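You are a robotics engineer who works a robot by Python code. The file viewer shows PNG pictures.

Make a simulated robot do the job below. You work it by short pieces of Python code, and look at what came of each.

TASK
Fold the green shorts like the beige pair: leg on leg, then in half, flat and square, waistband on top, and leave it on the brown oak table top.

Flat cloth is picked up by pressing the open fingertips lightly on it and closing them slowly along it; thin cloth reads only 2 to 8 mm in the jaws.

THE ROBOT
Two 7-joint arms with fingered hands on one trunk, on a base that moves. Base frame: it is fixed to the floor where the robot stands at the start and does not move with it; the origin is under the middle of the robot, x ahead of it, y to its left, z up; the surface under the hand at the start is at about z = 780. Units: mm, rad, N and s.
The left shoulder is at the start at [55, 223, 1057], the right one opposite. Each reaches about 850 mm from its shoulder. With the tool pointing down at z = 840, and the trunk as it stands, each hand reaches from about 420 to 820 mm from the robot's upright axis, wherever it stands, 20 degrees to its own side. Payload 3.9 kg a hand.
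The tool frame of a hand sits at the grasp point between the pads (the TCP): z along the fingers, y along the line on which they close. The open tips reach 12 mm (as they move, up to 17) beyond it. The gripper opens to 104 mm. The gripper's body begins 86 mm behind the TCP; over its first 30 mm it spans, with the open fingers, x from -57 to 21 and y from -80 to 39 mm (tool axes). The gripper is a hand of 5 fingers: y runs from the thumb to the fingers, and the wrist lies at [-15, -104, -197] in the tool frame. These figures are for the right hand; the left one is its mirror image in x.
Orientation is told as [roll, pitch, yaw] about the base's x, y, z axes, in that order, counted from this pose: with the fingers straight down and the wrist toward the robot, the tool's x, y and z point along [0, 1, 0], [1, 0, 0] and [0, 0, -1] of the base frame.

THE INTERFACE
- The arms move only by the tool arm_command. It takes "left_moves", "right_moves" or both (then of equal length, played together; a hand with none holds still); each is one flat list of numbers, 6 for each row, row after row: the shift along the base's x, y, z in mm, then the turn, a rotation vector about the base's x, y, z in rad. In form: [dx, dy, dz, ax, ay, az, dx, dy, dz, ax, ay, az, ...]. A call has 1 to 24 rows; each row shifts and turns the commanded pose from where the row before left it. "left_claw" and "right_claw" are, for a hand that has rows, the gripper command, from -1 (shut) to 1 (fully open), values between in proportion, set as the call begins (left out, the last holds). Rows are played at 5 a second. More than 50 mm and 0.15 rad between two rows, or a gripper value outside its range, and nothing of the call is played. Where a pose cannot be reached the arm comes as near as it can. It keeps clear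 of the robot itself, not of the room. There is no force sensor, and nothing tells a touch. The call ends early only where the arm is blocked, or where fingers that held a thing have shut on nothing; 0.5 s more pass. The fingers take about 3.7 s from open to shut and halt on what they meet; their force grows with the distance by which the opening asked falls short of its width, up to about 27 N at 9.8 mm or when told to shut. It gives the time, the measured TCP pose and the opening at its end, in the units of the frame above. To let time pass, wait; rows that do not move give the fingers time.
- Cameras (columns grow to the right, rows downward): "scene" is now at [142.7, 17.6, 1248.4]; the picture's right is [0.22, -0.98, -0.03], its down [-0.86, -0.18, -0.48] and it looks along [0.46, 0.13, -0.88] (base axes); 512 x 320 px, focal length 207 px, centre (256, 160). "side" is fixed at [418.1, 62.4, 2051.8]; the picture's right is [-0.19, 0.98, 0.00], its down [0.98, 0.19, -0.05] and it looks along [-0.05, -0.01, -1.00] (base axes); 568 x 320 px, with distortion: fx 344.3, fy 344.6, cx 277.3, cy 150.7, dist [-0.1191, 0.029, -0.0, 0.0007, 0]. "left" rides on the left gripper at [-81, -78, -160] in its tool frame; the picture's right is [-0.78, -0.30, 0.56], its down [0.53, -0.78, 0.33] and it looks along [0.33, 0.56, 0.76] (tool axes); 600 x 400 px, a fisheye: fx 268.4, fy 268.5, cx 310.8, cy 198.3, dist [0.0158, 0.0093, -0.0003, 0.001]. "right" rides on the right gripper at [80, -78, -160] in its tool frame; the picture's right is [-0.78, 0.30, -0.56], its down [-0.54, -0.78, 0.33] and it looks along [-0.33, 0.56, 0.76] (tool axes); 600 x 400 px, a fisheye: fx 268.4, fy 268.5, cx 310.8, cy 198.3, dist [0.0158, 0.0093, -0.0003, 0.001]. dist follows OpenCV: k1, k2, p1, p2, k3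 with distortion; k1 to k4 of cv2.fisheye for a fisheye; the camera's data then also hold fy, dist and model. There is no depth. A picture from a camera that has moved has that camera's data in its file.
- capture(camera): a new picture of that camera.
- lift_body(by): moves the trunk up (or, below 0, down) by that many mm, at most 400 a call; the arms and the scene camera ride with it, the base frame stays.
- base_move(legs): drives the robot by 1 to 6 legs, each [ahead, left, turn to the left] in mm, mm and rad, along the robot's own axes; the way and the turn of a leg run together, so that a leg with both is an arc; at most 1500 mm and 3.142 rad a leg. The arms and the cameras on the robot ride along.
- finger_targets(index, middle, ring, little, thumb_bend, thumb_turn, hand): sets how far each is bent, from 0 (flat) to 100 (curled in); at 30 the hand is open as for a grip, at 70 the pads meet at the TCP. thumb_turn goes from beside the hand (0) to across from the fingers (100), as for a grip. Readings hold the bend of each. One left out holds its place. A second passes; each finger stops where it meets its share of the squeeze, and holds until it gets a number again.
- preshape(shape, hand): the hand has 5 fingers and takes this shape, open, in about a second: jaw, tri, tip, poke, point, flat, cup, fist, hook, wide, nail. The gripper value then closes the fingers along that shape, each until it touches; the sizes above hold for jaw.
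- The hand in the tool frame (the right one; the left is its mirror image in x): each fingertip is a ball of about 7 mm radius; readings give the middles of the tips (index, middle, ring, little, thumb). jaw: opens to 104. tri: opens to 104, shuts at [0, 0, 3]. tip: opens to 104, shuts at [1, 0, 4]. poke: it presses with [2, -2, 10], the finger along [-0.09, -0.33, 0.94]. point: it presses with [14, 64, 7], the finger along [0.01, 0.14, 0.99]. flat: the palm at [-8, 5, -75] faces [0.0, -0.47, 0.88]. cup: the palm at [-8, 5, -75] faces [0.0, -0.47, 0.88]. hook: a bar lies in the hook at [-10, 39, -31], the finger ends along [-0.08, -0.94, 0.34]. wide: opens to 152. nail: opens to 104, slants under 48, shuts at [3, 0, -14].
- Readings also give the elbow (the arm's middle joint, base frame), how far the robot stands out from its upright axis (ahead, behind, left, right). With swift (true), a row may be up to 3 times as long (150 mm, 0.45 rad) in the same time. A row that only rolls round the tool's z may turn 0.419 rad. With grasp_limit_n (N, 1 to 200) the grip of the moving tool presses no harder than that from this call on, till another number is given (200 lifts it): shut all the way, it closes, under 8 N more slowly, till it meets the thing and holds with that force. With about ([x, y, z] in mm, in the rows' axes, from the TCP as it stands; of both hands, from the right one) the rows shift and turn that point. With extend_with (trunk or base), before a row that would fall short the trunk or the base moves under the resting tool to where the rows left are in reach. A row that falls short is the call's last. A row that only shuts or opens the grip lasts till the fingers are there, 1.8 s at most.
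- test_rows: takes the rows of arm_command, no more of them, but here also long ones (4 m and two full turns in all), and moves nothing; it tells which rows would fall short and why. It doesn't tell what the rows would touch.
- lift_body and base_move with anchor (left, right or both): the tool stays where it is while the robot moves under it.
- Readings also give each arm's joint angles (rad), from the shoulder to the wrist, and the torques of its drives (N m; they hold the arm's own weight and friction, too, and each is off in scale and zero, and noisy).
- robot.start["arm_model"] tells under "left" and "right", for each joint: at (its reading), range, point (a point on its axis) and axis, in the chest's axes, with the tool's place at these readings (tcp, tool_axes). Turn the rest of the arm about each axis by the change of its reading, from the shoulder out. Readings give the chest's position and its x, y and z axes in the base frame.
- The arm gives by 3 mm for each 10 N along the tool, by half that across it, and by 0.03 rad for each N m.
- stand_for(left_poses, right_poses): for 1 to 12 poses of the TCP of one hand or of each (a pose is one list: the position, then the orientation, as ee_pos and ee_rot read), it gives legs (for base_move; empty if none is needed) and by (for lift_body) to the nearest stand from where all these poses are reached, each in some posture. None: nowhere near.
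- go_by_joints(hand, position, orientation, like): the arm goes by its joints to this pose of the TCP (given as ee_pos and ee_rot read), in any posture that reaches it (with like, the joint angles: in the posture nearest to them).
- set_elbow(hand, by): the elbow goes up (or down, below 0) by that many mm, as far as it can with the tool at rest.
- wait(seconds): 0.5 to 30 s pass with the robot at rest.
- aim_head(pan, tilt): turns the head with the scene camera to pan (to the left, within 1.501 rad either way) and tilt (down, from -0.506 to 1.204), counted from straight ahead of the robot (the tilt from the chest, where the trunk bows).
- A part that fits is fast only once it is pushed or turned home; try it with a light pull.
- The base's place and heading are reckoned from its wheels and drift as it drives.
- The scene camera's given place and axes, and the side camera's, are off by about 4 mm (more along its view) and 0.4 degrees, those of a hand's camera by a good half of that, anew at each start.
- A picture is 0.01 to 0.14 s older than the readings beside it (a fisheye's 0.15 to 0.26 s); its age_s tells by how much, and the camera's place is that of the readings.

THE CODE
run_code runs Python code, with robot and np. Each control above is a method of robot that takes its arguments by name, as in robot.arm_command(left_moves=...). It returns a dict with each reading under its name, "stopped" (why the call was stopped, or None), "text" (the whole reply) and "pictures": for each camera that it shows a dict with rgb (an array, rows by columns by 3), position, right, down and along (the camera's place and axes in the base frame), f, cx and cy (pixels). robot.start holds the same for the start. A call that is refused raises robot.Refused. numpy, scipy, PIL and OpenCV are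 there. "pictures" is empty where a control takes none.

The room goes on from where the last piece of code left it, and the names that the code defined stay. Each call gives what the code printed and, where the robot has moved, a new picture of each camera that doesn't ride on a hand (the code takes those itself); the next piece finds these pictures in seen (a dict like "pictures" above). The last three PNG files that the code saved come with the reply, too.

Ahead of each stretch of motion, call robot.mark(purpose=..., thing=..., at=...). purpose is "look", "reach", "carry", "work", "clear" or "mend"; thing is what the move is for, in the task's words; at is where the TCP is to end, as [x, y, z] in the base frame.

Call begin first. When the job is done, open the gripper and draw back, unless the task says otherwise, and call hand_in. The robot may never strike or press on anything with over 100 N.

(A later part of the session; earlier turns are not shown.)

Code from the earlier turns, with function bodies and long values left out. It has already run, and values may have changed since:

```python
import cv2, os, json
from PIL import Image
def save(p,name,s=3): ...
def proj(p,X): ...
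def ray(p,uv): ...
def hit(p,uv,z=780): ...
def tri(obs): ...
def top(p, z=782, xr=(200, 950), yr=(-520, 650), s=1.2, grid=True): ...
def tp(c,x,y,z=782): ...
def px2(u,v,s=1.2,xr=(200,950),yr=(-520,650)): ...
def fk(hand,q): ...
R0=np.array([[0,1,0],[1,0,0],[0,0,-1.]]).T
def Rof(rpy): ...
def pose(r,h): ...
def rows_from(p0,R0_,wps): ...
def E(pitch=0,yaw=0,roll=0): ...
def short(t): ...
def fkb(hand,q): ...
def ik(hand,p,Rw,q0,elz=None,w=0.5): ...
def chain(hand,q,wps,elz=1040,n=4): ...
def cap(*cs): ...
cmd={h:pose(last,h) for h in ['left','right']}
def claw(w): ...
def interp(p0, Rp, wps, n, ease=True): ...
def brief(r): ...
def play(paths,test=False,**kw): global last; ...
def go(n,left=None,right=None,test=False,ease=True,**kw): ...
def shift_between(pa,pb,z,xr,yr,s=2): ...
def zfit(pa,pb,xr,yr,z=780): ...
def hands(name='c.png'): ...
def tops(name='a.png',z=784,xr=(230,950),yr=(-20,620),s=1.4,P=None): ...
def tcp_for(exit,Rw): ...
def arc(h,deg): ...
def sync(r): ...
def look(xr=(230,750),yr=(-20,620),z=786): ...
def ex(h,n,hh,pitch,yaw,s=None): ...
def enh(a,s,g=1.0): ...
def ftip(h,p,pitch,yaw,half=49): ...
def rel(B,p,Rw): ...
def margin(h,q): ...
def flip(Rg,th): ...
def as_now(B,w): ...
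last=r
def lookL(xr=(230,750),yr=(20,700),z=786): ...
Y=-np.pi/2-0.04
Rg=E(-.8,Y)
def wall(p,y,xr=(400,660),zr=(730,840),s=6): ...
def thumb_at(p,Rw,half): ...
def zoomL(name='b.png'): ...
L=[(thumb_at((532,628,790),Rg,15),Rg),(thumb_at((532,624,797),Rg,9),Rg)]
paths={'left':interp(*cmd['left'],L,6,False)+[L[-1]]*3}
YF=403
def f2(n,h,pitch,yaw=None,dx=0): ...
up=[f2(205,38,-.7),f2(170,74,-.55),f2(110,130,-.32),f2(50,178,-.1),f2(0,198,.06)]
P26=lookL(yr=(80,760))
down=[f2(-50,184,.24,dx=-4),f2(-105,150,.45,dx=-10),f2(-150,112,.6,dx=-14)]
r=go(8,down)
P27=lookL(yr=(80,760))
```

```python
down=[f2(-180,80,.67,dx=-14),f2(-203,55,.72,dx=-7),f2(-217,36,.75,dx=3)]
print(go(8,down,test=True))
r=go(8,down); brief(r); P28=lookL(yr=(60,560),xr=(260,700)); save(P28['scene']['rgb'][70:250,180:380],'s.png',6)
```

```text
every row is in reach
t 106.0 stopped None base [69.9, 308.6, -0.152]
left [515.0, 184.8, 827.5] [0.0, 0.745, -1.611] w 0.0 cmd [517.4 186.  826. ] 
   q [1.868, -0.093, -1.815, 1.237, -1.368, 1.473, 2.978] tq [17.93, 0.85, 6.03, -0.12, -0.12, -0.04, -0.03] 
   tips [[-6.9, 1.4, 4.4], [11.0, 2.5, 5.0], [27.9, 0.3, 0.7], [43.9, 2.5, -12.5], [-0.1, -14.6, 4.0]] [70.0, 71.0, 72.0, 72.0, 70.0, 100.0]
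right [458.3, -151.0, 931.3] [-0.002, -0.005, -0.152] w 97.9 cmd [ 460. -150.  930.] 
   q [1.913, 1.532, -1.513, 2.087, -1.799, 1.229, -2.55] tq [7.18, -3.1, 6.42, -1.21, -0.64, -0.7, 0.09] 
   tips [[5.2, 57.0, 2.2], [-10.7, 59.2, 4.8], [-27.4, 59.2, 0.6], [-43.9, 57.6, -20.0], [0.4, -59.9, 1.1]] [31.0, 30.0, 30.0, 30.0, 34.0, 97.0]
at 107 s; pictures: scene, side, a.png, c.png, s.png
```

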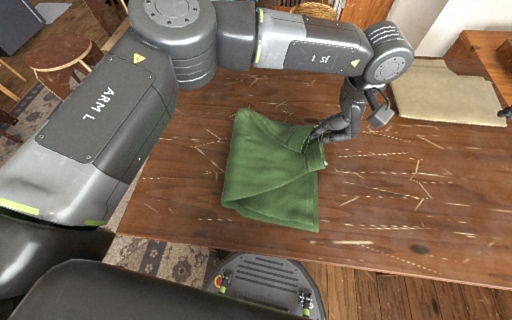

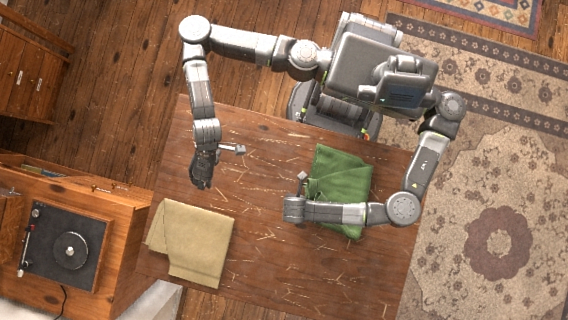

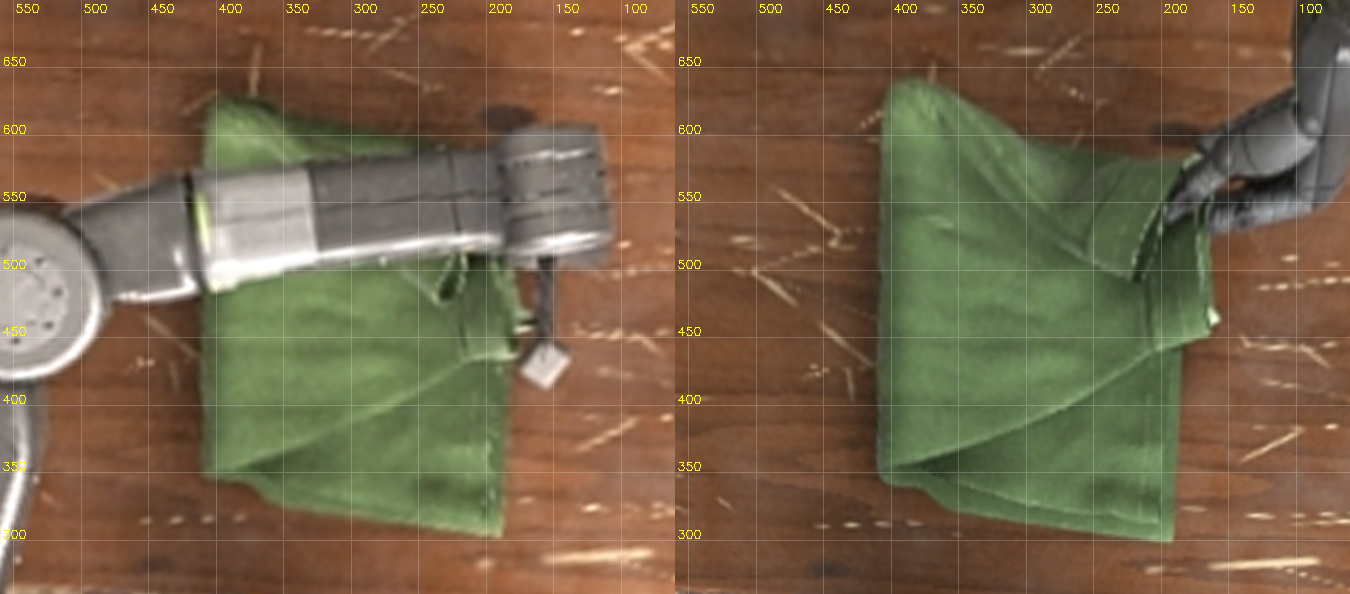

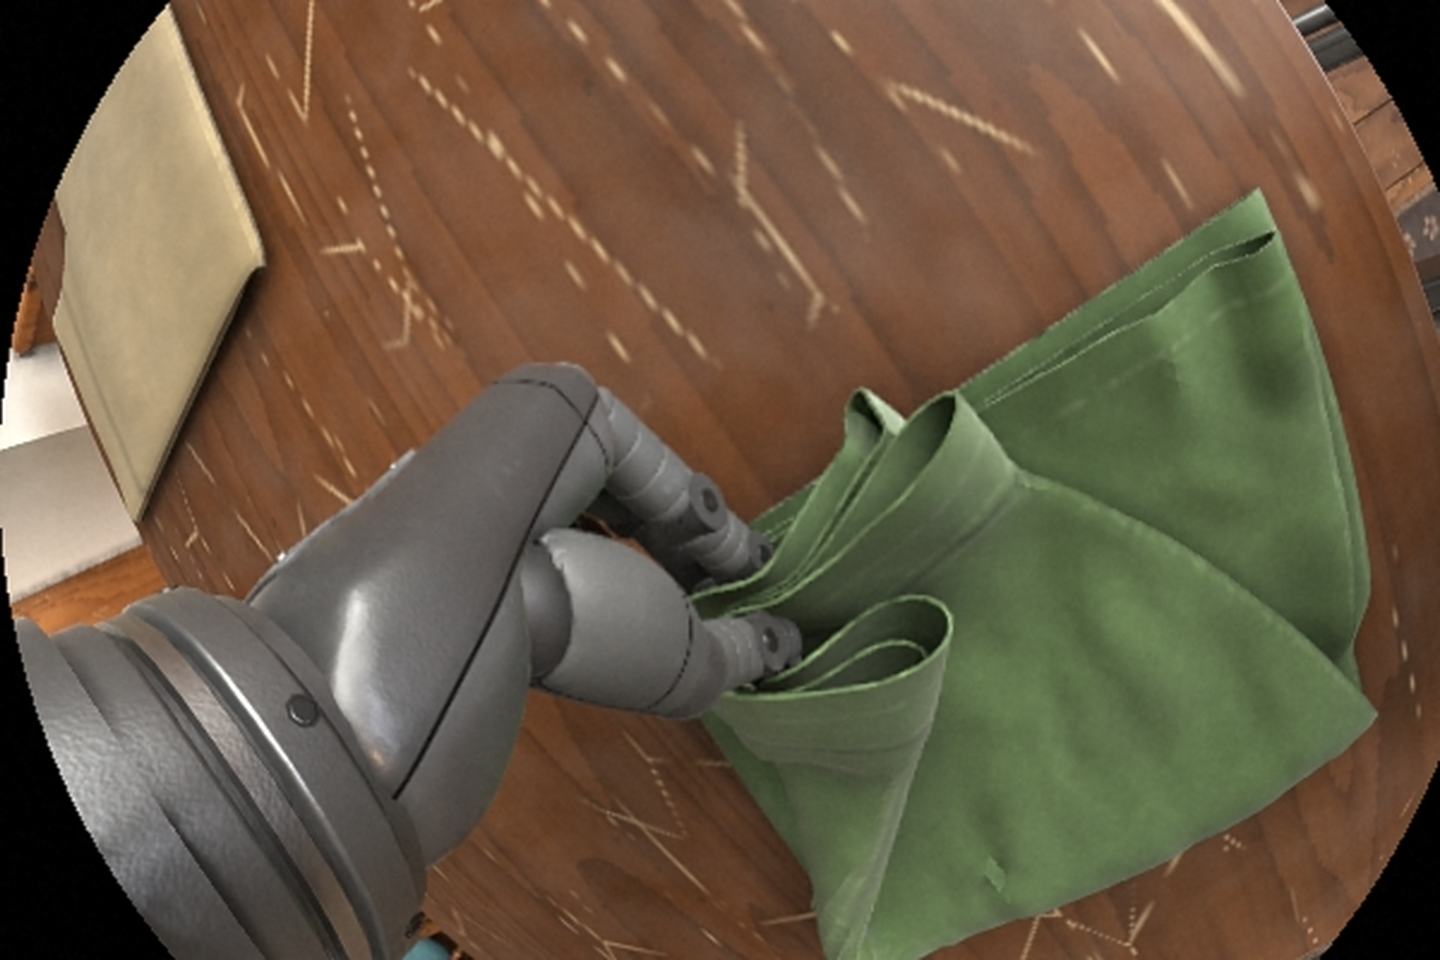

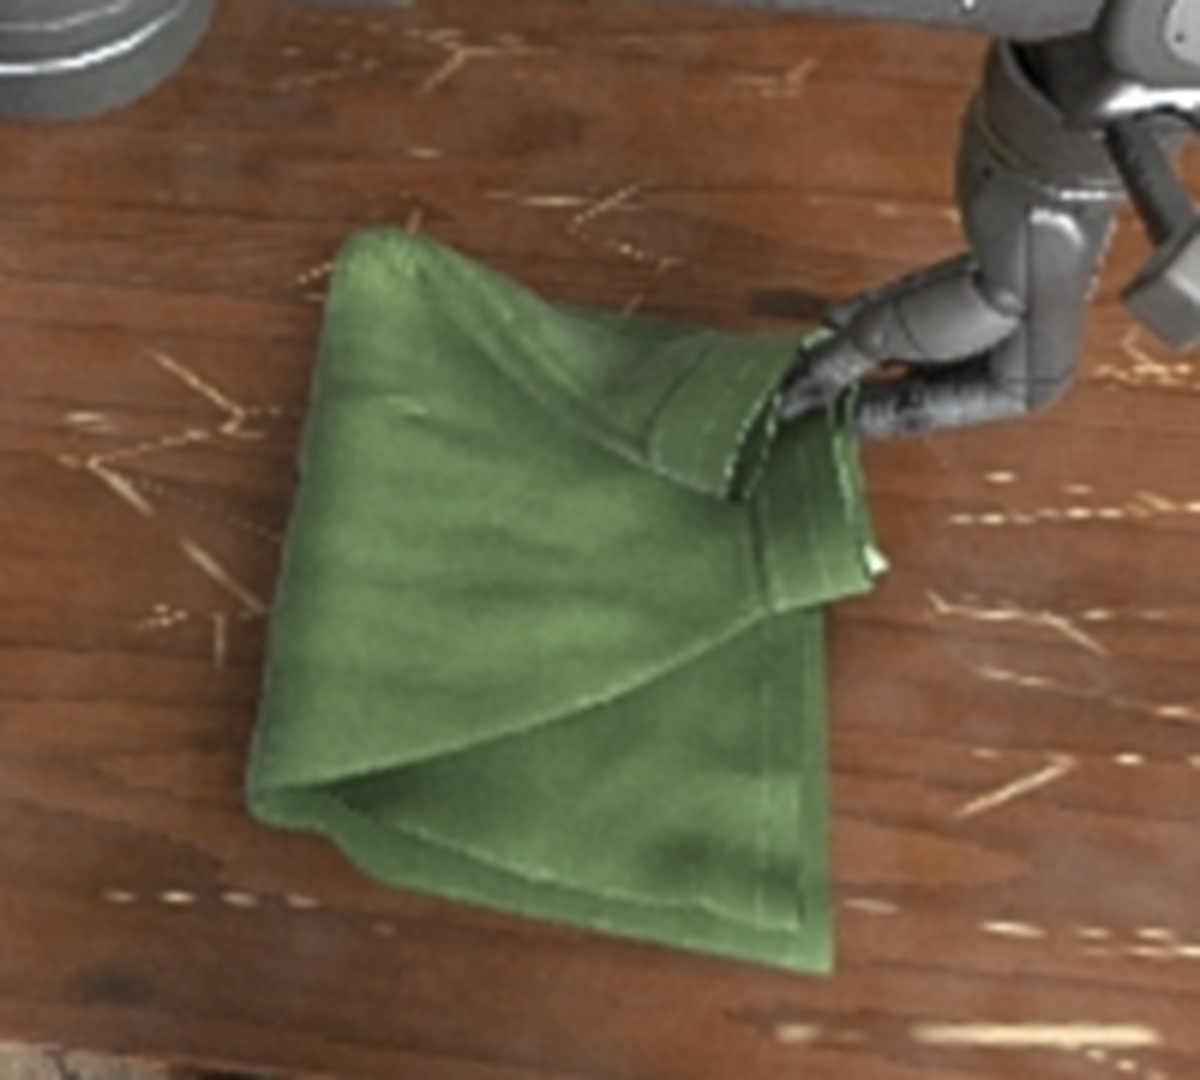

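```python
print('flap tip',tri([(P28['left'],np.array([950,625])/2.4),(P28['scene'],np.array([735,497])/6+[180,70])]))
print('near corner',tri([(P28['left'],np.array([955,393])/2.4),(P28['scene'],np.array([872,590])/6+[180,70])]))
plan=[(np.array([520,184,829.]),E(.75,Y)),(thumb_at((560,222,852),E(.6,Y),43),E(.6,Y)),(thumb_at((610,205,828),E(.3,Y),43),E(.3,Y))]
print(play({'left':plan},test=True))
robot.mark(purpose="work",thing="green shorts",at=[610,165,820])
r=play({'left':interp(*cmd['left'],[plan[0]],9,False)},left_claw=claw(62)); brief(r); P29=lookL(yr=(60,560),xr=(260,700)); save(P29['scene']['rgb'][70:250,180:380],'s.png',6)
```

```text
flap tip (array([470.63, 224.83, 826.53]), [array([ 1.7, -3.5]), array([-0.5, -1.1])])
near corner (array([433.78, 171.94, 817.72]), [array([-0. ,  0.3]), array([0.1, 0.1])])
every row is in reach
t 111.7 stopped None base [69.9, 308.6, -0.152]
left [518.2, 183.3, 830.0] [0.0, 0.747, -1.611] w 61.3 cmd [520. 184. 829.] 
   q [1.768, -0.082, -1.66, 1.218, -1.52, 1.595, 2.979] tq [18.74, -0.67, 6.31, 0.08, -0.01, 0.14, -0.09] 
   tips [[-5.7, 38.1, 3.6], [11.3, 38.0, 4.7], [28.1, 39.1, 0.0], [42.1, 40.2, -12.1], [0.7, -39.7, 3.0]] [46.0, 46.0, 46.0, 46.0, 48.0, 99.0]
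right [458.4, -151.2, 931.0] [-0.002, -0.003, -0.152] w 97.9 cmd [ 460. -150.  930.] 
   q [1.916, 1.532, -1.51, 2.087, -1.798, 1.232, -2.55] tq [7.64, -3.46, 6.65, -1.36, -0.56, -0.62, 0.07] 
   tips [[5.2, 57.0, 2.2], [-10.7, 59.2, 4.8], [-27.4, 59.2, 0.6], [-43.9, 57.6, -20.0], [0.4, -59.9, 1.1]] [31.0, 30.0, 30.0, 30.0, 34.0, 97.0]
at 112 s; pictures: scene, side, a.png, c.png, s.png
```

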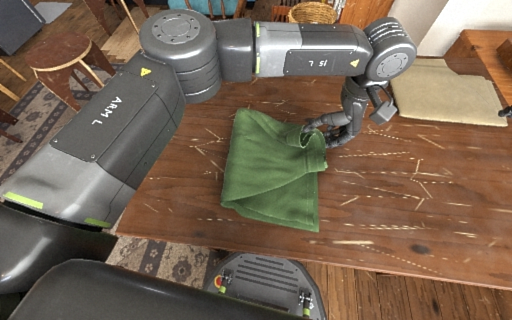

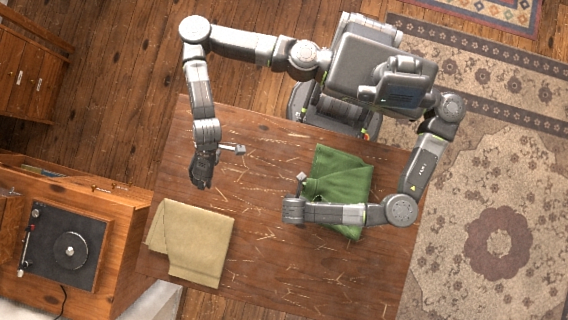

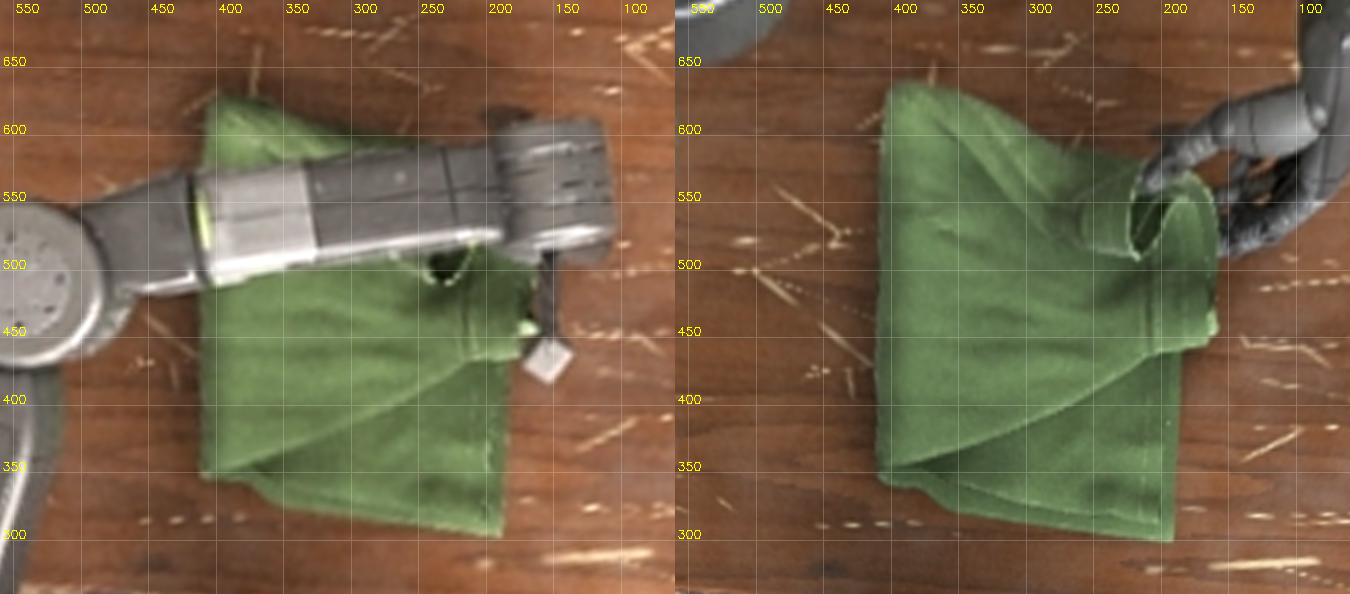

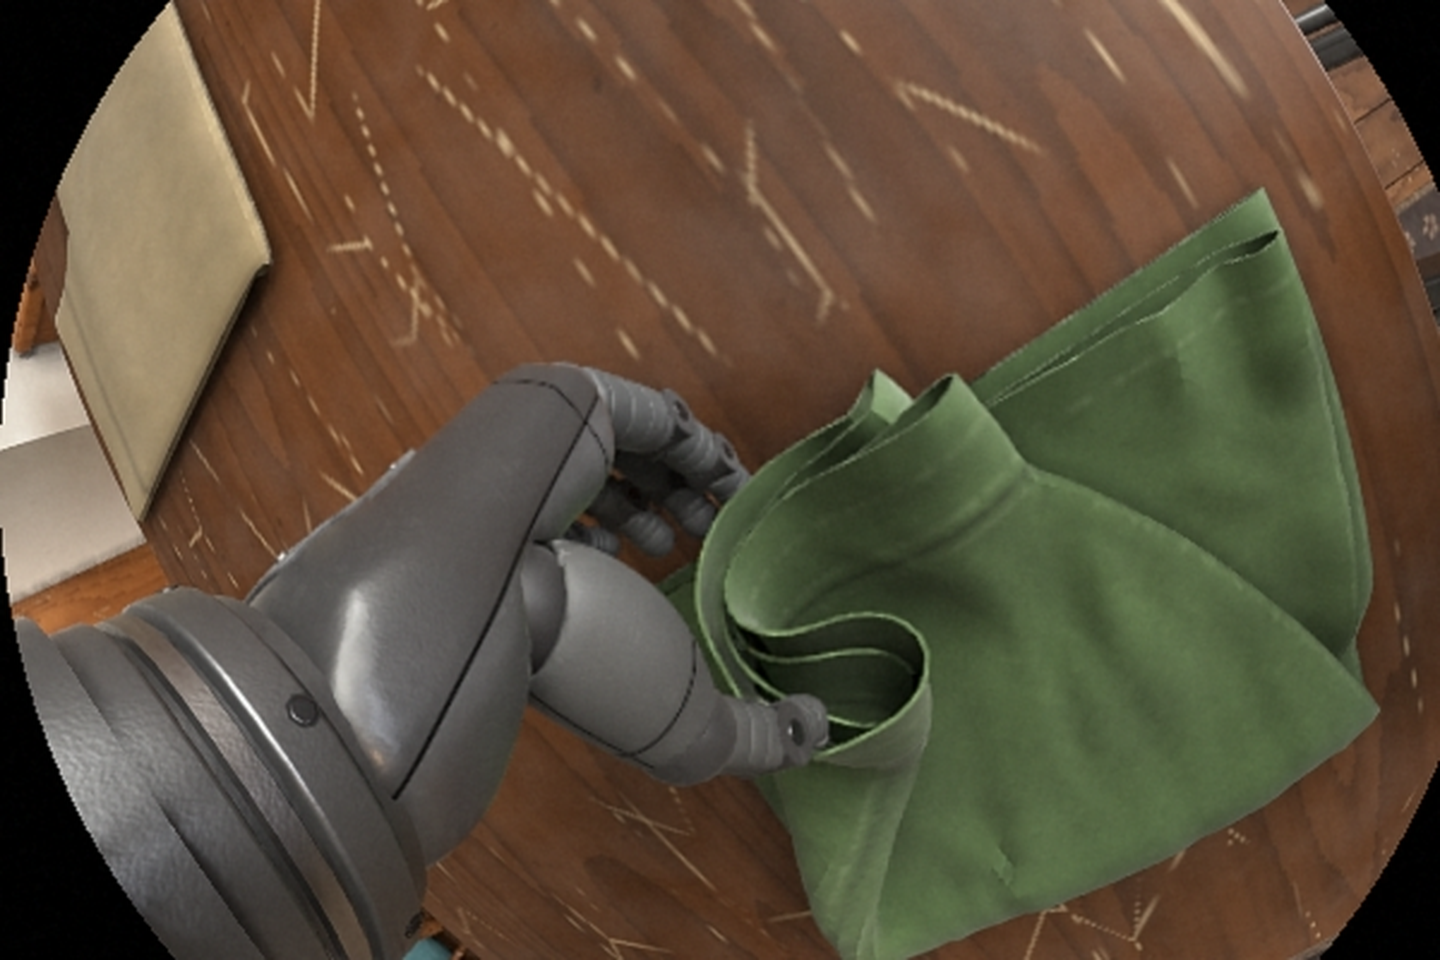

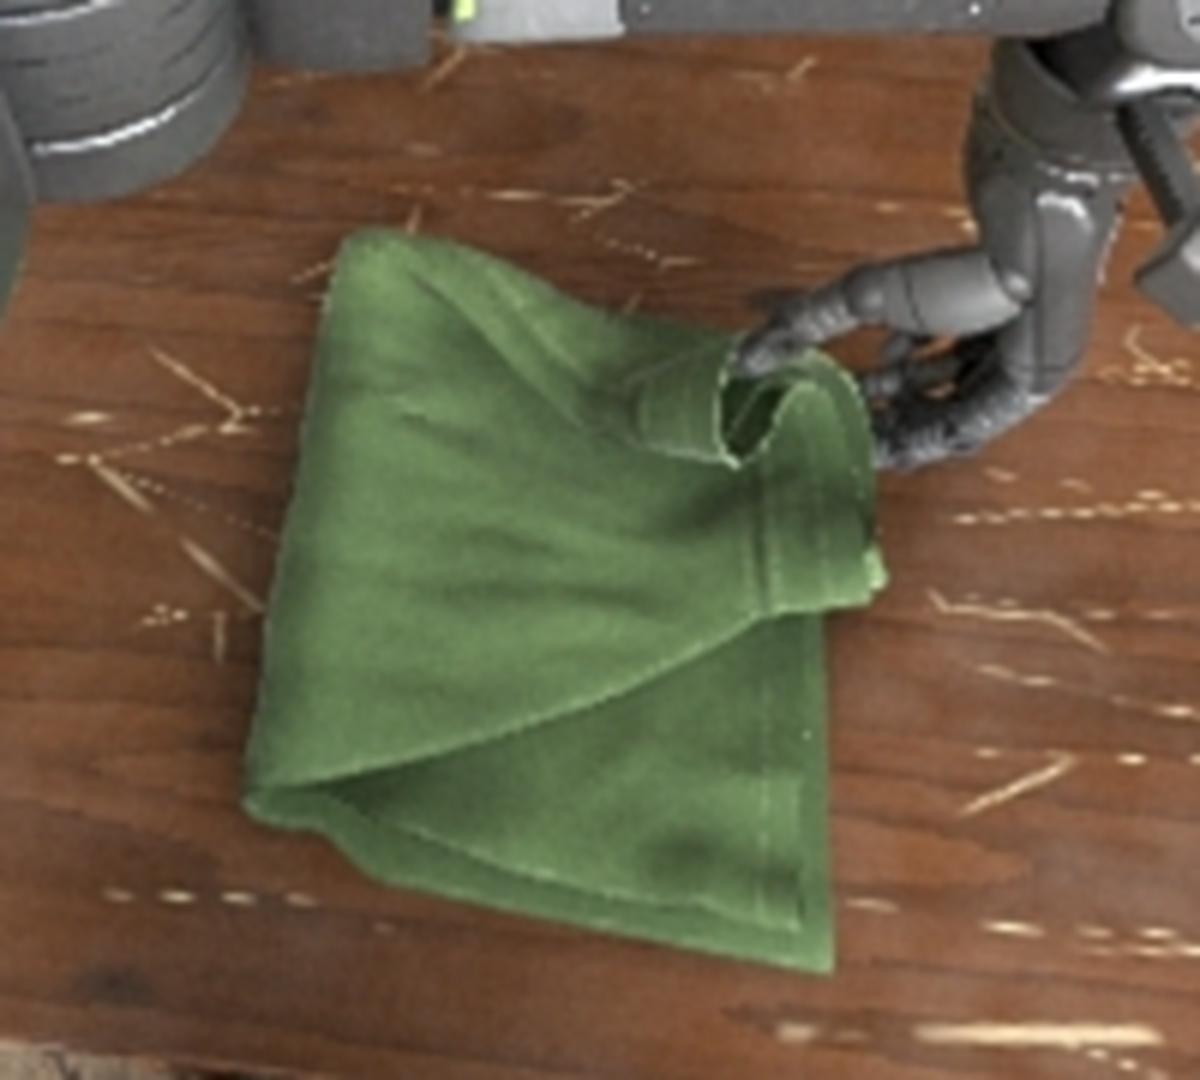

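```python
Pq=cap('left','scene','right')
a=Pq['left']['rgb'][200:380,270:430]; b=Pq['scene']['rgb'][110:170,280:345]
def gam(a,g=.7): return (255*(a/255.)**g).astype(np.uint8)
Image.fromarray(np.hstack([np.asarray(Image.fromarray(gam(a)).resize((800,900),Image.BICUBIC)),np.asarray(Image.fromarray(gam(b)).resize((975,900),Image.BICUBIC))])).save('a.png')
save(Pq['right'],'b.png',2)
p,R=pose(last,'left'); Rm=R.as_matrix()@R0; tips=[p+Rm@np.array(t) for t in last['left_fingertips']]
print(np.round(tips,1)); print(proj(Pq['left'],tips[4]),proj(Pq['scene'],tips[4]))
for nm,ul,us in [('mouth -x',(928,660),(737,463)),('mouth top',(850,748),(720,400)),('hinge inner',(728,590),(800,388)),('hinge outer',(697,590),(820,355)),('near',(955,375),(872,598))]:
    print(nm,tri([(P29['left'],np.array(ul)/2.4),(P29['scene'],np.array(us)/6+[180,70])]))
```

```text
[[511.5 158.  801.5]
 [528.5 158.2 800.7]
 [545.1 153.5 803.4]
 [558.8 143.9 811.6]
 [520.2 214.4 854.8]]
[334.2  299.71] [307.67 127.27]
mouth -x (array([482.3 , 225.5 , 835.14]), [array([ 3.2, -6. ]), array([-0.6, -1.9])])
mouth top (array([510.29, 232.07, 845.3 ]), [array([  7.8, -10. ]), array([-0.4, -3.8])])
hinge inner (array([545.04, 186.89, 791.48]), [array([-0.2,  0.4]), array([0. , 0.1])])
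hinge outer (array([552.19, 179.19, 801.99]), [array([-1.9,  3.1]), array([0.3, 1.2])])
near (array([434.42, 169.06, 807.4 ]), [array([-0.1,  1.1]), array([0.3, 0.2])])
at 114 s; pictures: a.png, b.png
```

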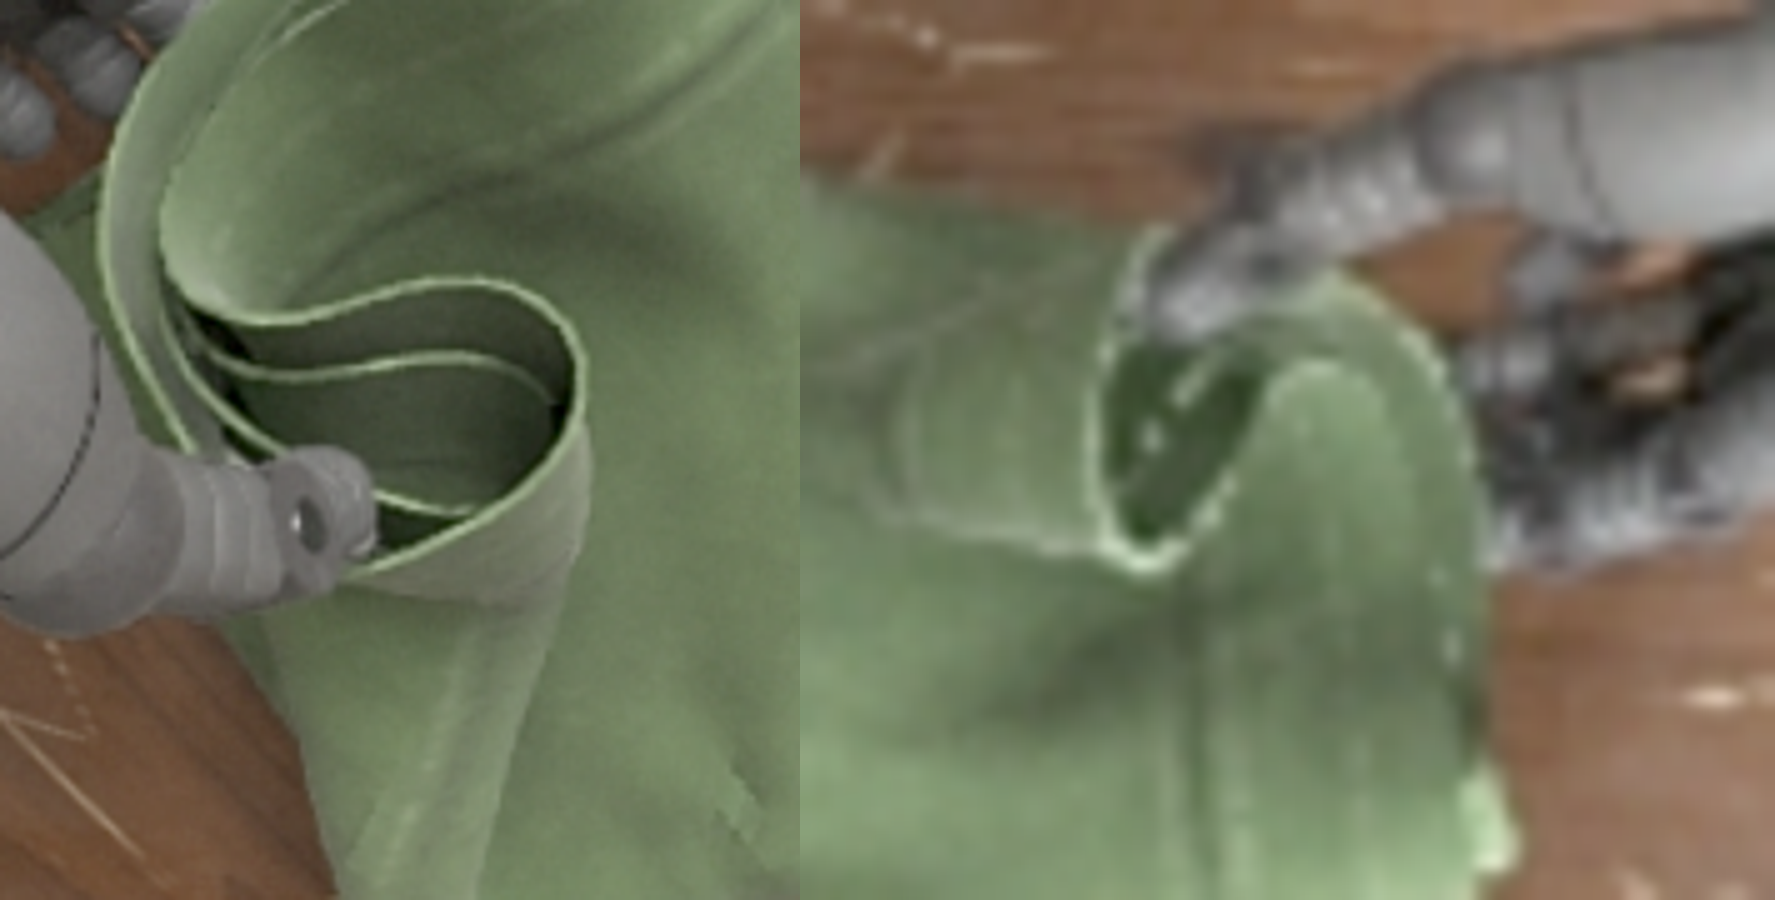

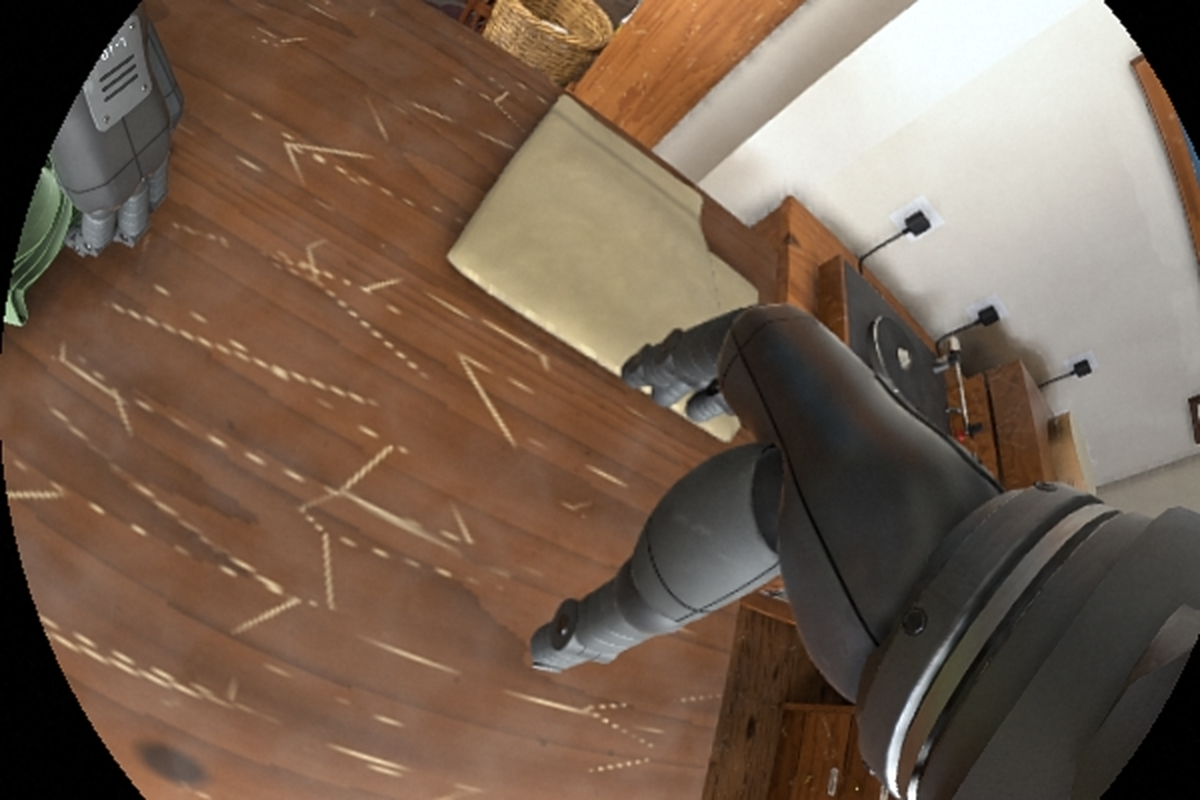

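```python
def th(p,pitch,half=59,yaw=None): 
    Rw=E(pitch,Y if yaw is None else yaw); return thumb_at(p,Rw,half),Rw
A=[th((508,202,860),.62,43),th((470,212,856),.4,51),th((458,236,838),.2,57),th((467,250,813),.08)]
Bq=[th((510,243,815),.08),th((555,228,824),.08),th((595,210,824),.08),th((615,200,818),.08)]
print(play({'left':A+Bq},test=True))
r=go(10,A,left_claw=1); brief(r); P30=lookL(yr=(60,560),xr=(260,700)); save(P30['scene']['rgb'][70:250,180:380],'s.png',6)
```

```text
every row is in reach
t 119.0 stopped None base [69.9, 308.6, -0.152]
left [462.3, 190.1, 811.8] [-0.003, 0.08, -1.613] w 97.4 cmd [464.6 191.  811.3] 
   q [2.232, 0.176, -2.286, 1.881, -1.038, 0.325, 2.941] tq [15.31, 0.9, 5.59, -1.65, 0.01, -0.66, -0.06] 
   tips [[-5.6, 57.0, 3.6], [11.4, 58.9, 3.6], [28.1, 58.6, 0.1], [43.2, 57.2, -19.0], [-0.4, -58.7, 1.3]] [31.0, 30.0, 30.0, 30.0, 34.0, 97.0]
right [458.3, -151.3, 931.1] [-0.002, -0.005, -0.152] w 97.9 cmd [ 460. -150.  930.] 
   q [1.915, 1.532, -1.511, 2.086, -1.796, 1.229, -2.553] tq [7.4, -2.72, 6.65, -1.28, -0.56, -0.71, 0.05] 
   tips [[5.2, 57.0, 2.2], [-10.7, 59.2, 4.8], [-27.4, 59.2, 0.6], [-43.9, 57.6, -20.0], [0.4, -59.9, 1.1]] [31.0, 30.0, 30.0, 30.0, 34.0, 97.0]
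at 120 s; pictures: scene, side, a.png, c.png, s.png
```

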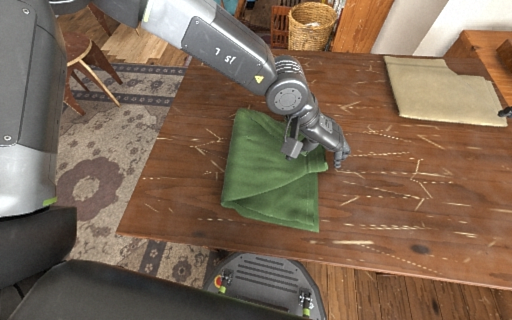

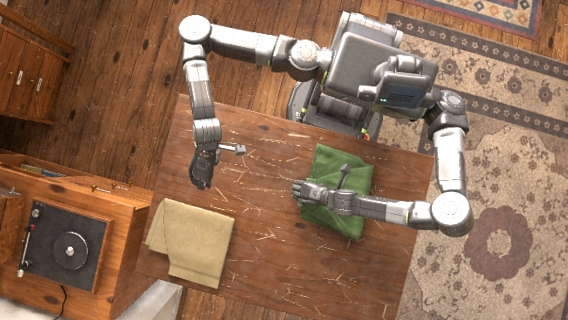

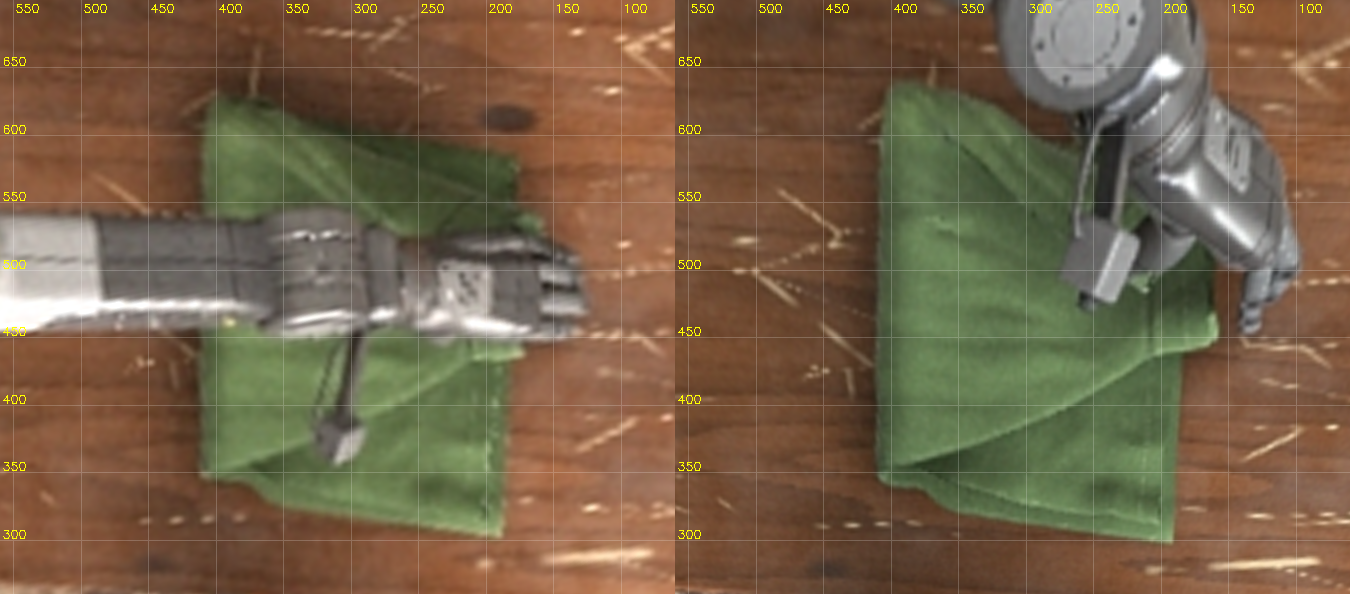

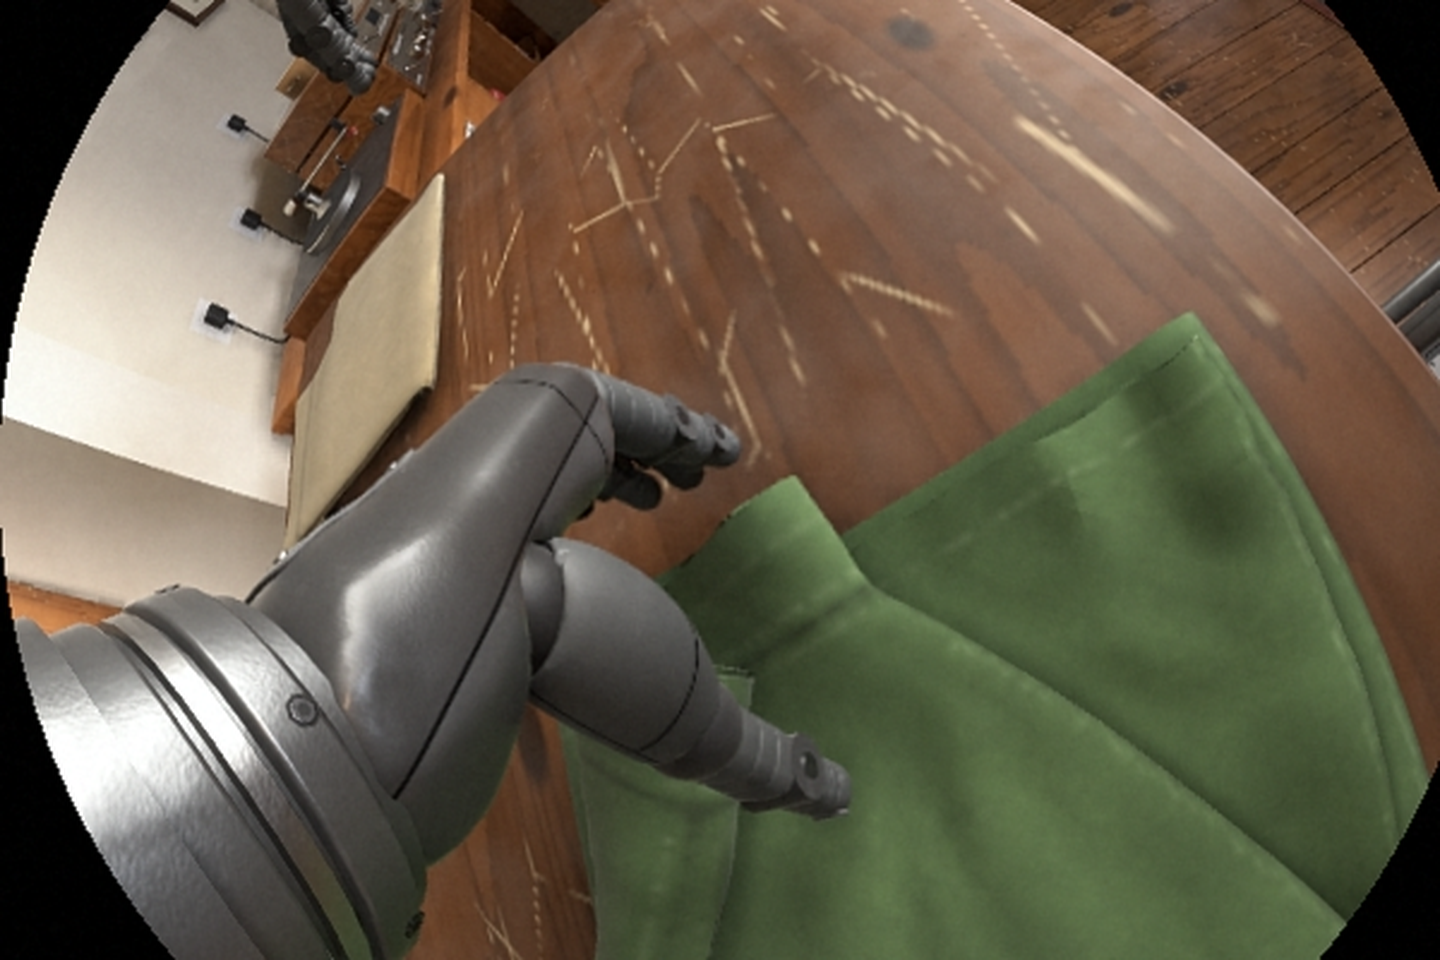

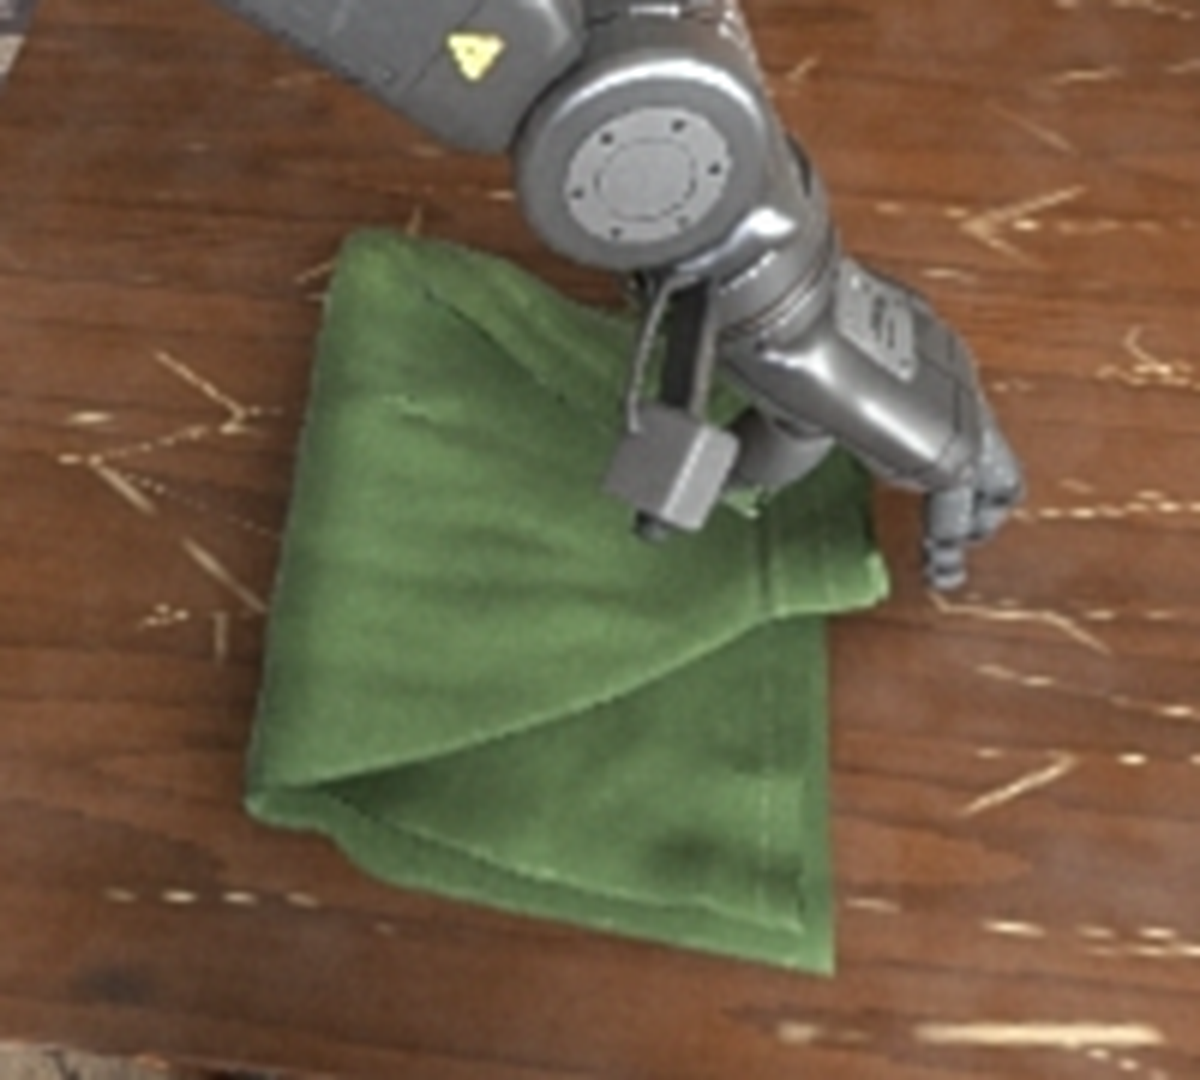

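```python
for nm,ul,us in [('flap tip',(752,678),(752,513)),('near corner',(795,477),(887,597)),('seam end',(872,588),(775,618))]:
    print(nm,tri([(P30['left'],np.array(ul)/2.4),(P30['scene'],np.array(us)/6+[180,70])]))
# same hand camera, two places
for nm,u1,u2 in [('near corner',(953,375),(795,477)),('seam end',(1027,467),(872,588)),('hem corner',(1263,188),(1192,313))]:
    print(nm,tri([(P29['left'],np.array(u1)/2.4),(P30['left'],np.array(u2)/2.4)]))
for xr,yr in [((420,490),(270,370))]:
    sc_=[]
    for z in range(780,815,2):
        Aa=[cv2.cvtColor(top(p_,z,xr,yr,2,False),cv2.COLOR_RGB2GRAY).astype(np.float32) for p_ in (P29['left'],P30['scene'])]
        Aa=[cv2.GaussianBlur(a,(0,0),3)-cv2.GaussianBlur(a,(0,0),14) for a in Aa]
        sc_.append((round(float(np.corrcoef(Aa[0].ravel(),Aa[1].ravel())[0,1]),2),z))
    print(sorted(sc_)[::-1][:4])
Image.fromarray(enh(P30['left']['rgb'][220:400,200:420],5)).save('a.png')
```

```text
flap tip (array([469.42, 214.73, 815.7 ]), [array([4.2, 0.1]), array([ 0.5, -1.1])])
near corner (array([434.15, 165.17, 811.48]), [array([0.6, 0.1]), array([ 0.1, -0.2])])
seam end (array([435.1 , 201.97, 787.61]), [array([2. , 1.4]), array([ 0.7, -0.4])])
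near corner (array([434.01, 166.71, 814.62]), [array([ 0.3, -0.6]), array([-0.4,  0.5])])
seam end (array([431.56, 205.66, 805.11]), [array([ 0.2, -0.4]), array([-0.3,  0.4])])
hem corner (array([300.23, 185.7 , 782.98]), [array([-0.4,  0.5]), array([ 0.3, -0.7])])
[(0.84, 792), (0.84, 790), (0.79, 794), (0.79, 788)]
at 120 s; pictures: a.png
```

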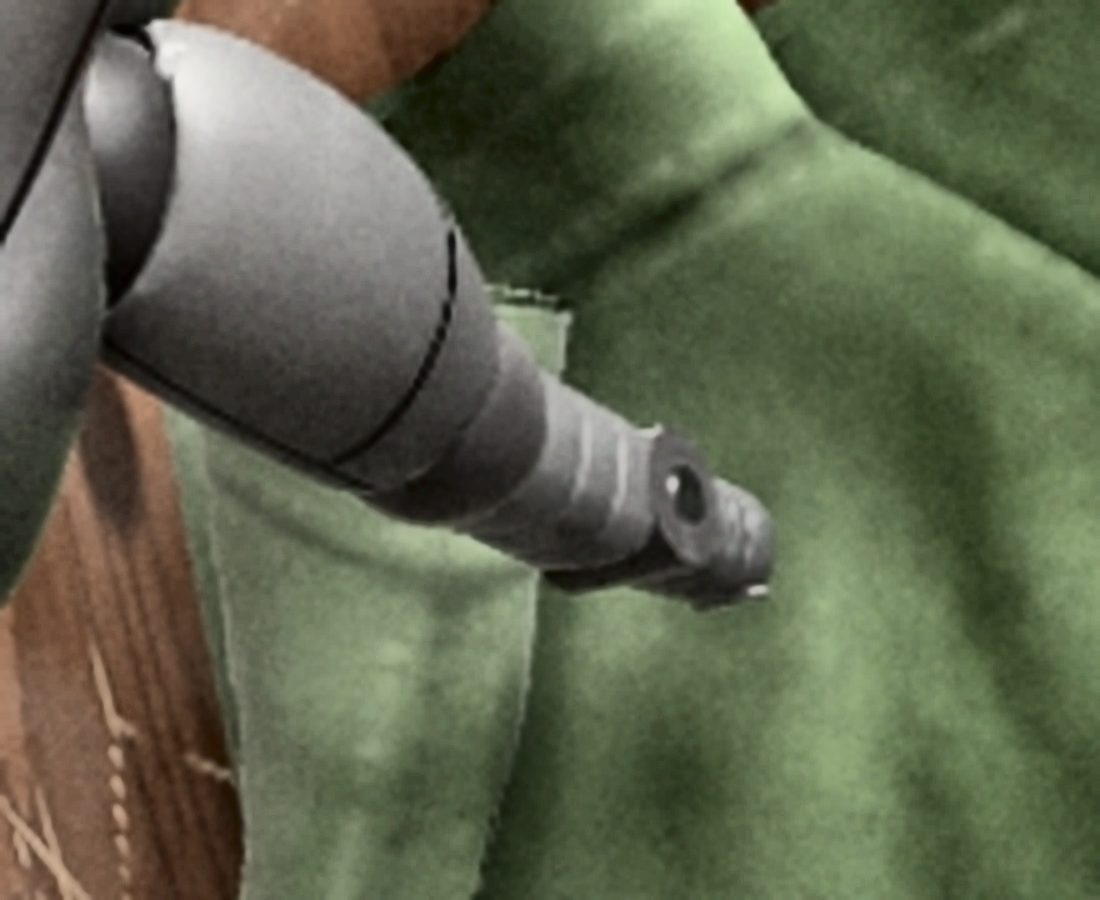

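```python
q=np.array(last['left_joint angles'])
for yaw in [Y-.25,Y,Y+.25]:
    wl=[th((480,247,805),.06,yaw=yaw),th((550,230,812),.06,yaw=yaw),th((615,200,818),.06,yaw=yaw)]
    o=chain('left',q,[rel(last['robot x, y, heading'],*w) for w in wl],n=3)
    print(round(yaw,2),[(x[0].round(2).tolist()[4:],int(x[2][2])) for x in o])
```

```text
-1.86 [([-1.43, 0.91, 2.76], 1039), ([-1.27, 1.0, 2.5], 1039), ([-1.15, 1.1, 2.25], 1039)]
-1.61 [([-1.24, 0.48, 3.0], 1151), ([-1.44, 0.93, 2.83], 1039), ([-1.29, 1.0, 2.56], 1039)]
-1.36 [([-0.78, 0.09, 3.0], 1235), ([-1.05, 0.46, 3.0], 1160), ([-1.46, 0.94, 2.89], 1039)]
at 120 s; pictures: none, as the robot has not moved
```

```python
A=[th((474,248,805),.06,yaw=Y-.05),th((505,244,805),.06,yaw=Y-.1),th((548,234,812),.06,yaw=Y-.14)]
print(go(8,A,test=True))
r=go(8,A); brief(r); P31=lookL(yr=(60,560),xr=(260,700)); save(P31['scene']['rgb'][70:250,180:380],'s.png',6)
```

```text
every row is in reach
t 123.7 stopped None base [69.9, 308.6, -0.152]
left [535.2, 175.4, 812.0] [-0.005, 0.056, -1.754] w 97.4 cmd [537.4 175.9 811.5] 
   q [1.972, 0.248, -2.044, 1.532, -0.911, 0.67, 2.471] tq [18.12, 0.85, 7.13, -0.8, 0.22, -0.6, -0.09] 
   tips [[-5.6, 57.0, 3.6], [11.4, 58.9, 3.6], [28.1, 58.6, 0.1], [43.2, 57.2, -19.0], [-0.4, -58.7, 1.3]] [31.0, 30.0, 30.0, 30.0, 34.0, 97.0]
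right [458.5, -151.1, 931.0] [-0.002, -0.003, -0.152] w 97.9 cmd [ 460. -150.  930.] 
   q [1.915, 1.534, -1.511, 2.087, -1.798, 1.23, -2.552] tq [7.83, -2.9, 6.8, -1.31, -0.55, -0.59, 0.08] 
   tips [[5.2, 57.0, 2.2], [-10.7, 59.2, 4.8], [-27.4, 59.2, 0.6], [-43.9, 57.6, -20.0], [0.4, -59.9, 1.1]] [31.0, 30.0, 30.0, 30.0, 34.0, 97.0]
at 124 s; pictures: scene, side, a.png, c.png, s.png
```

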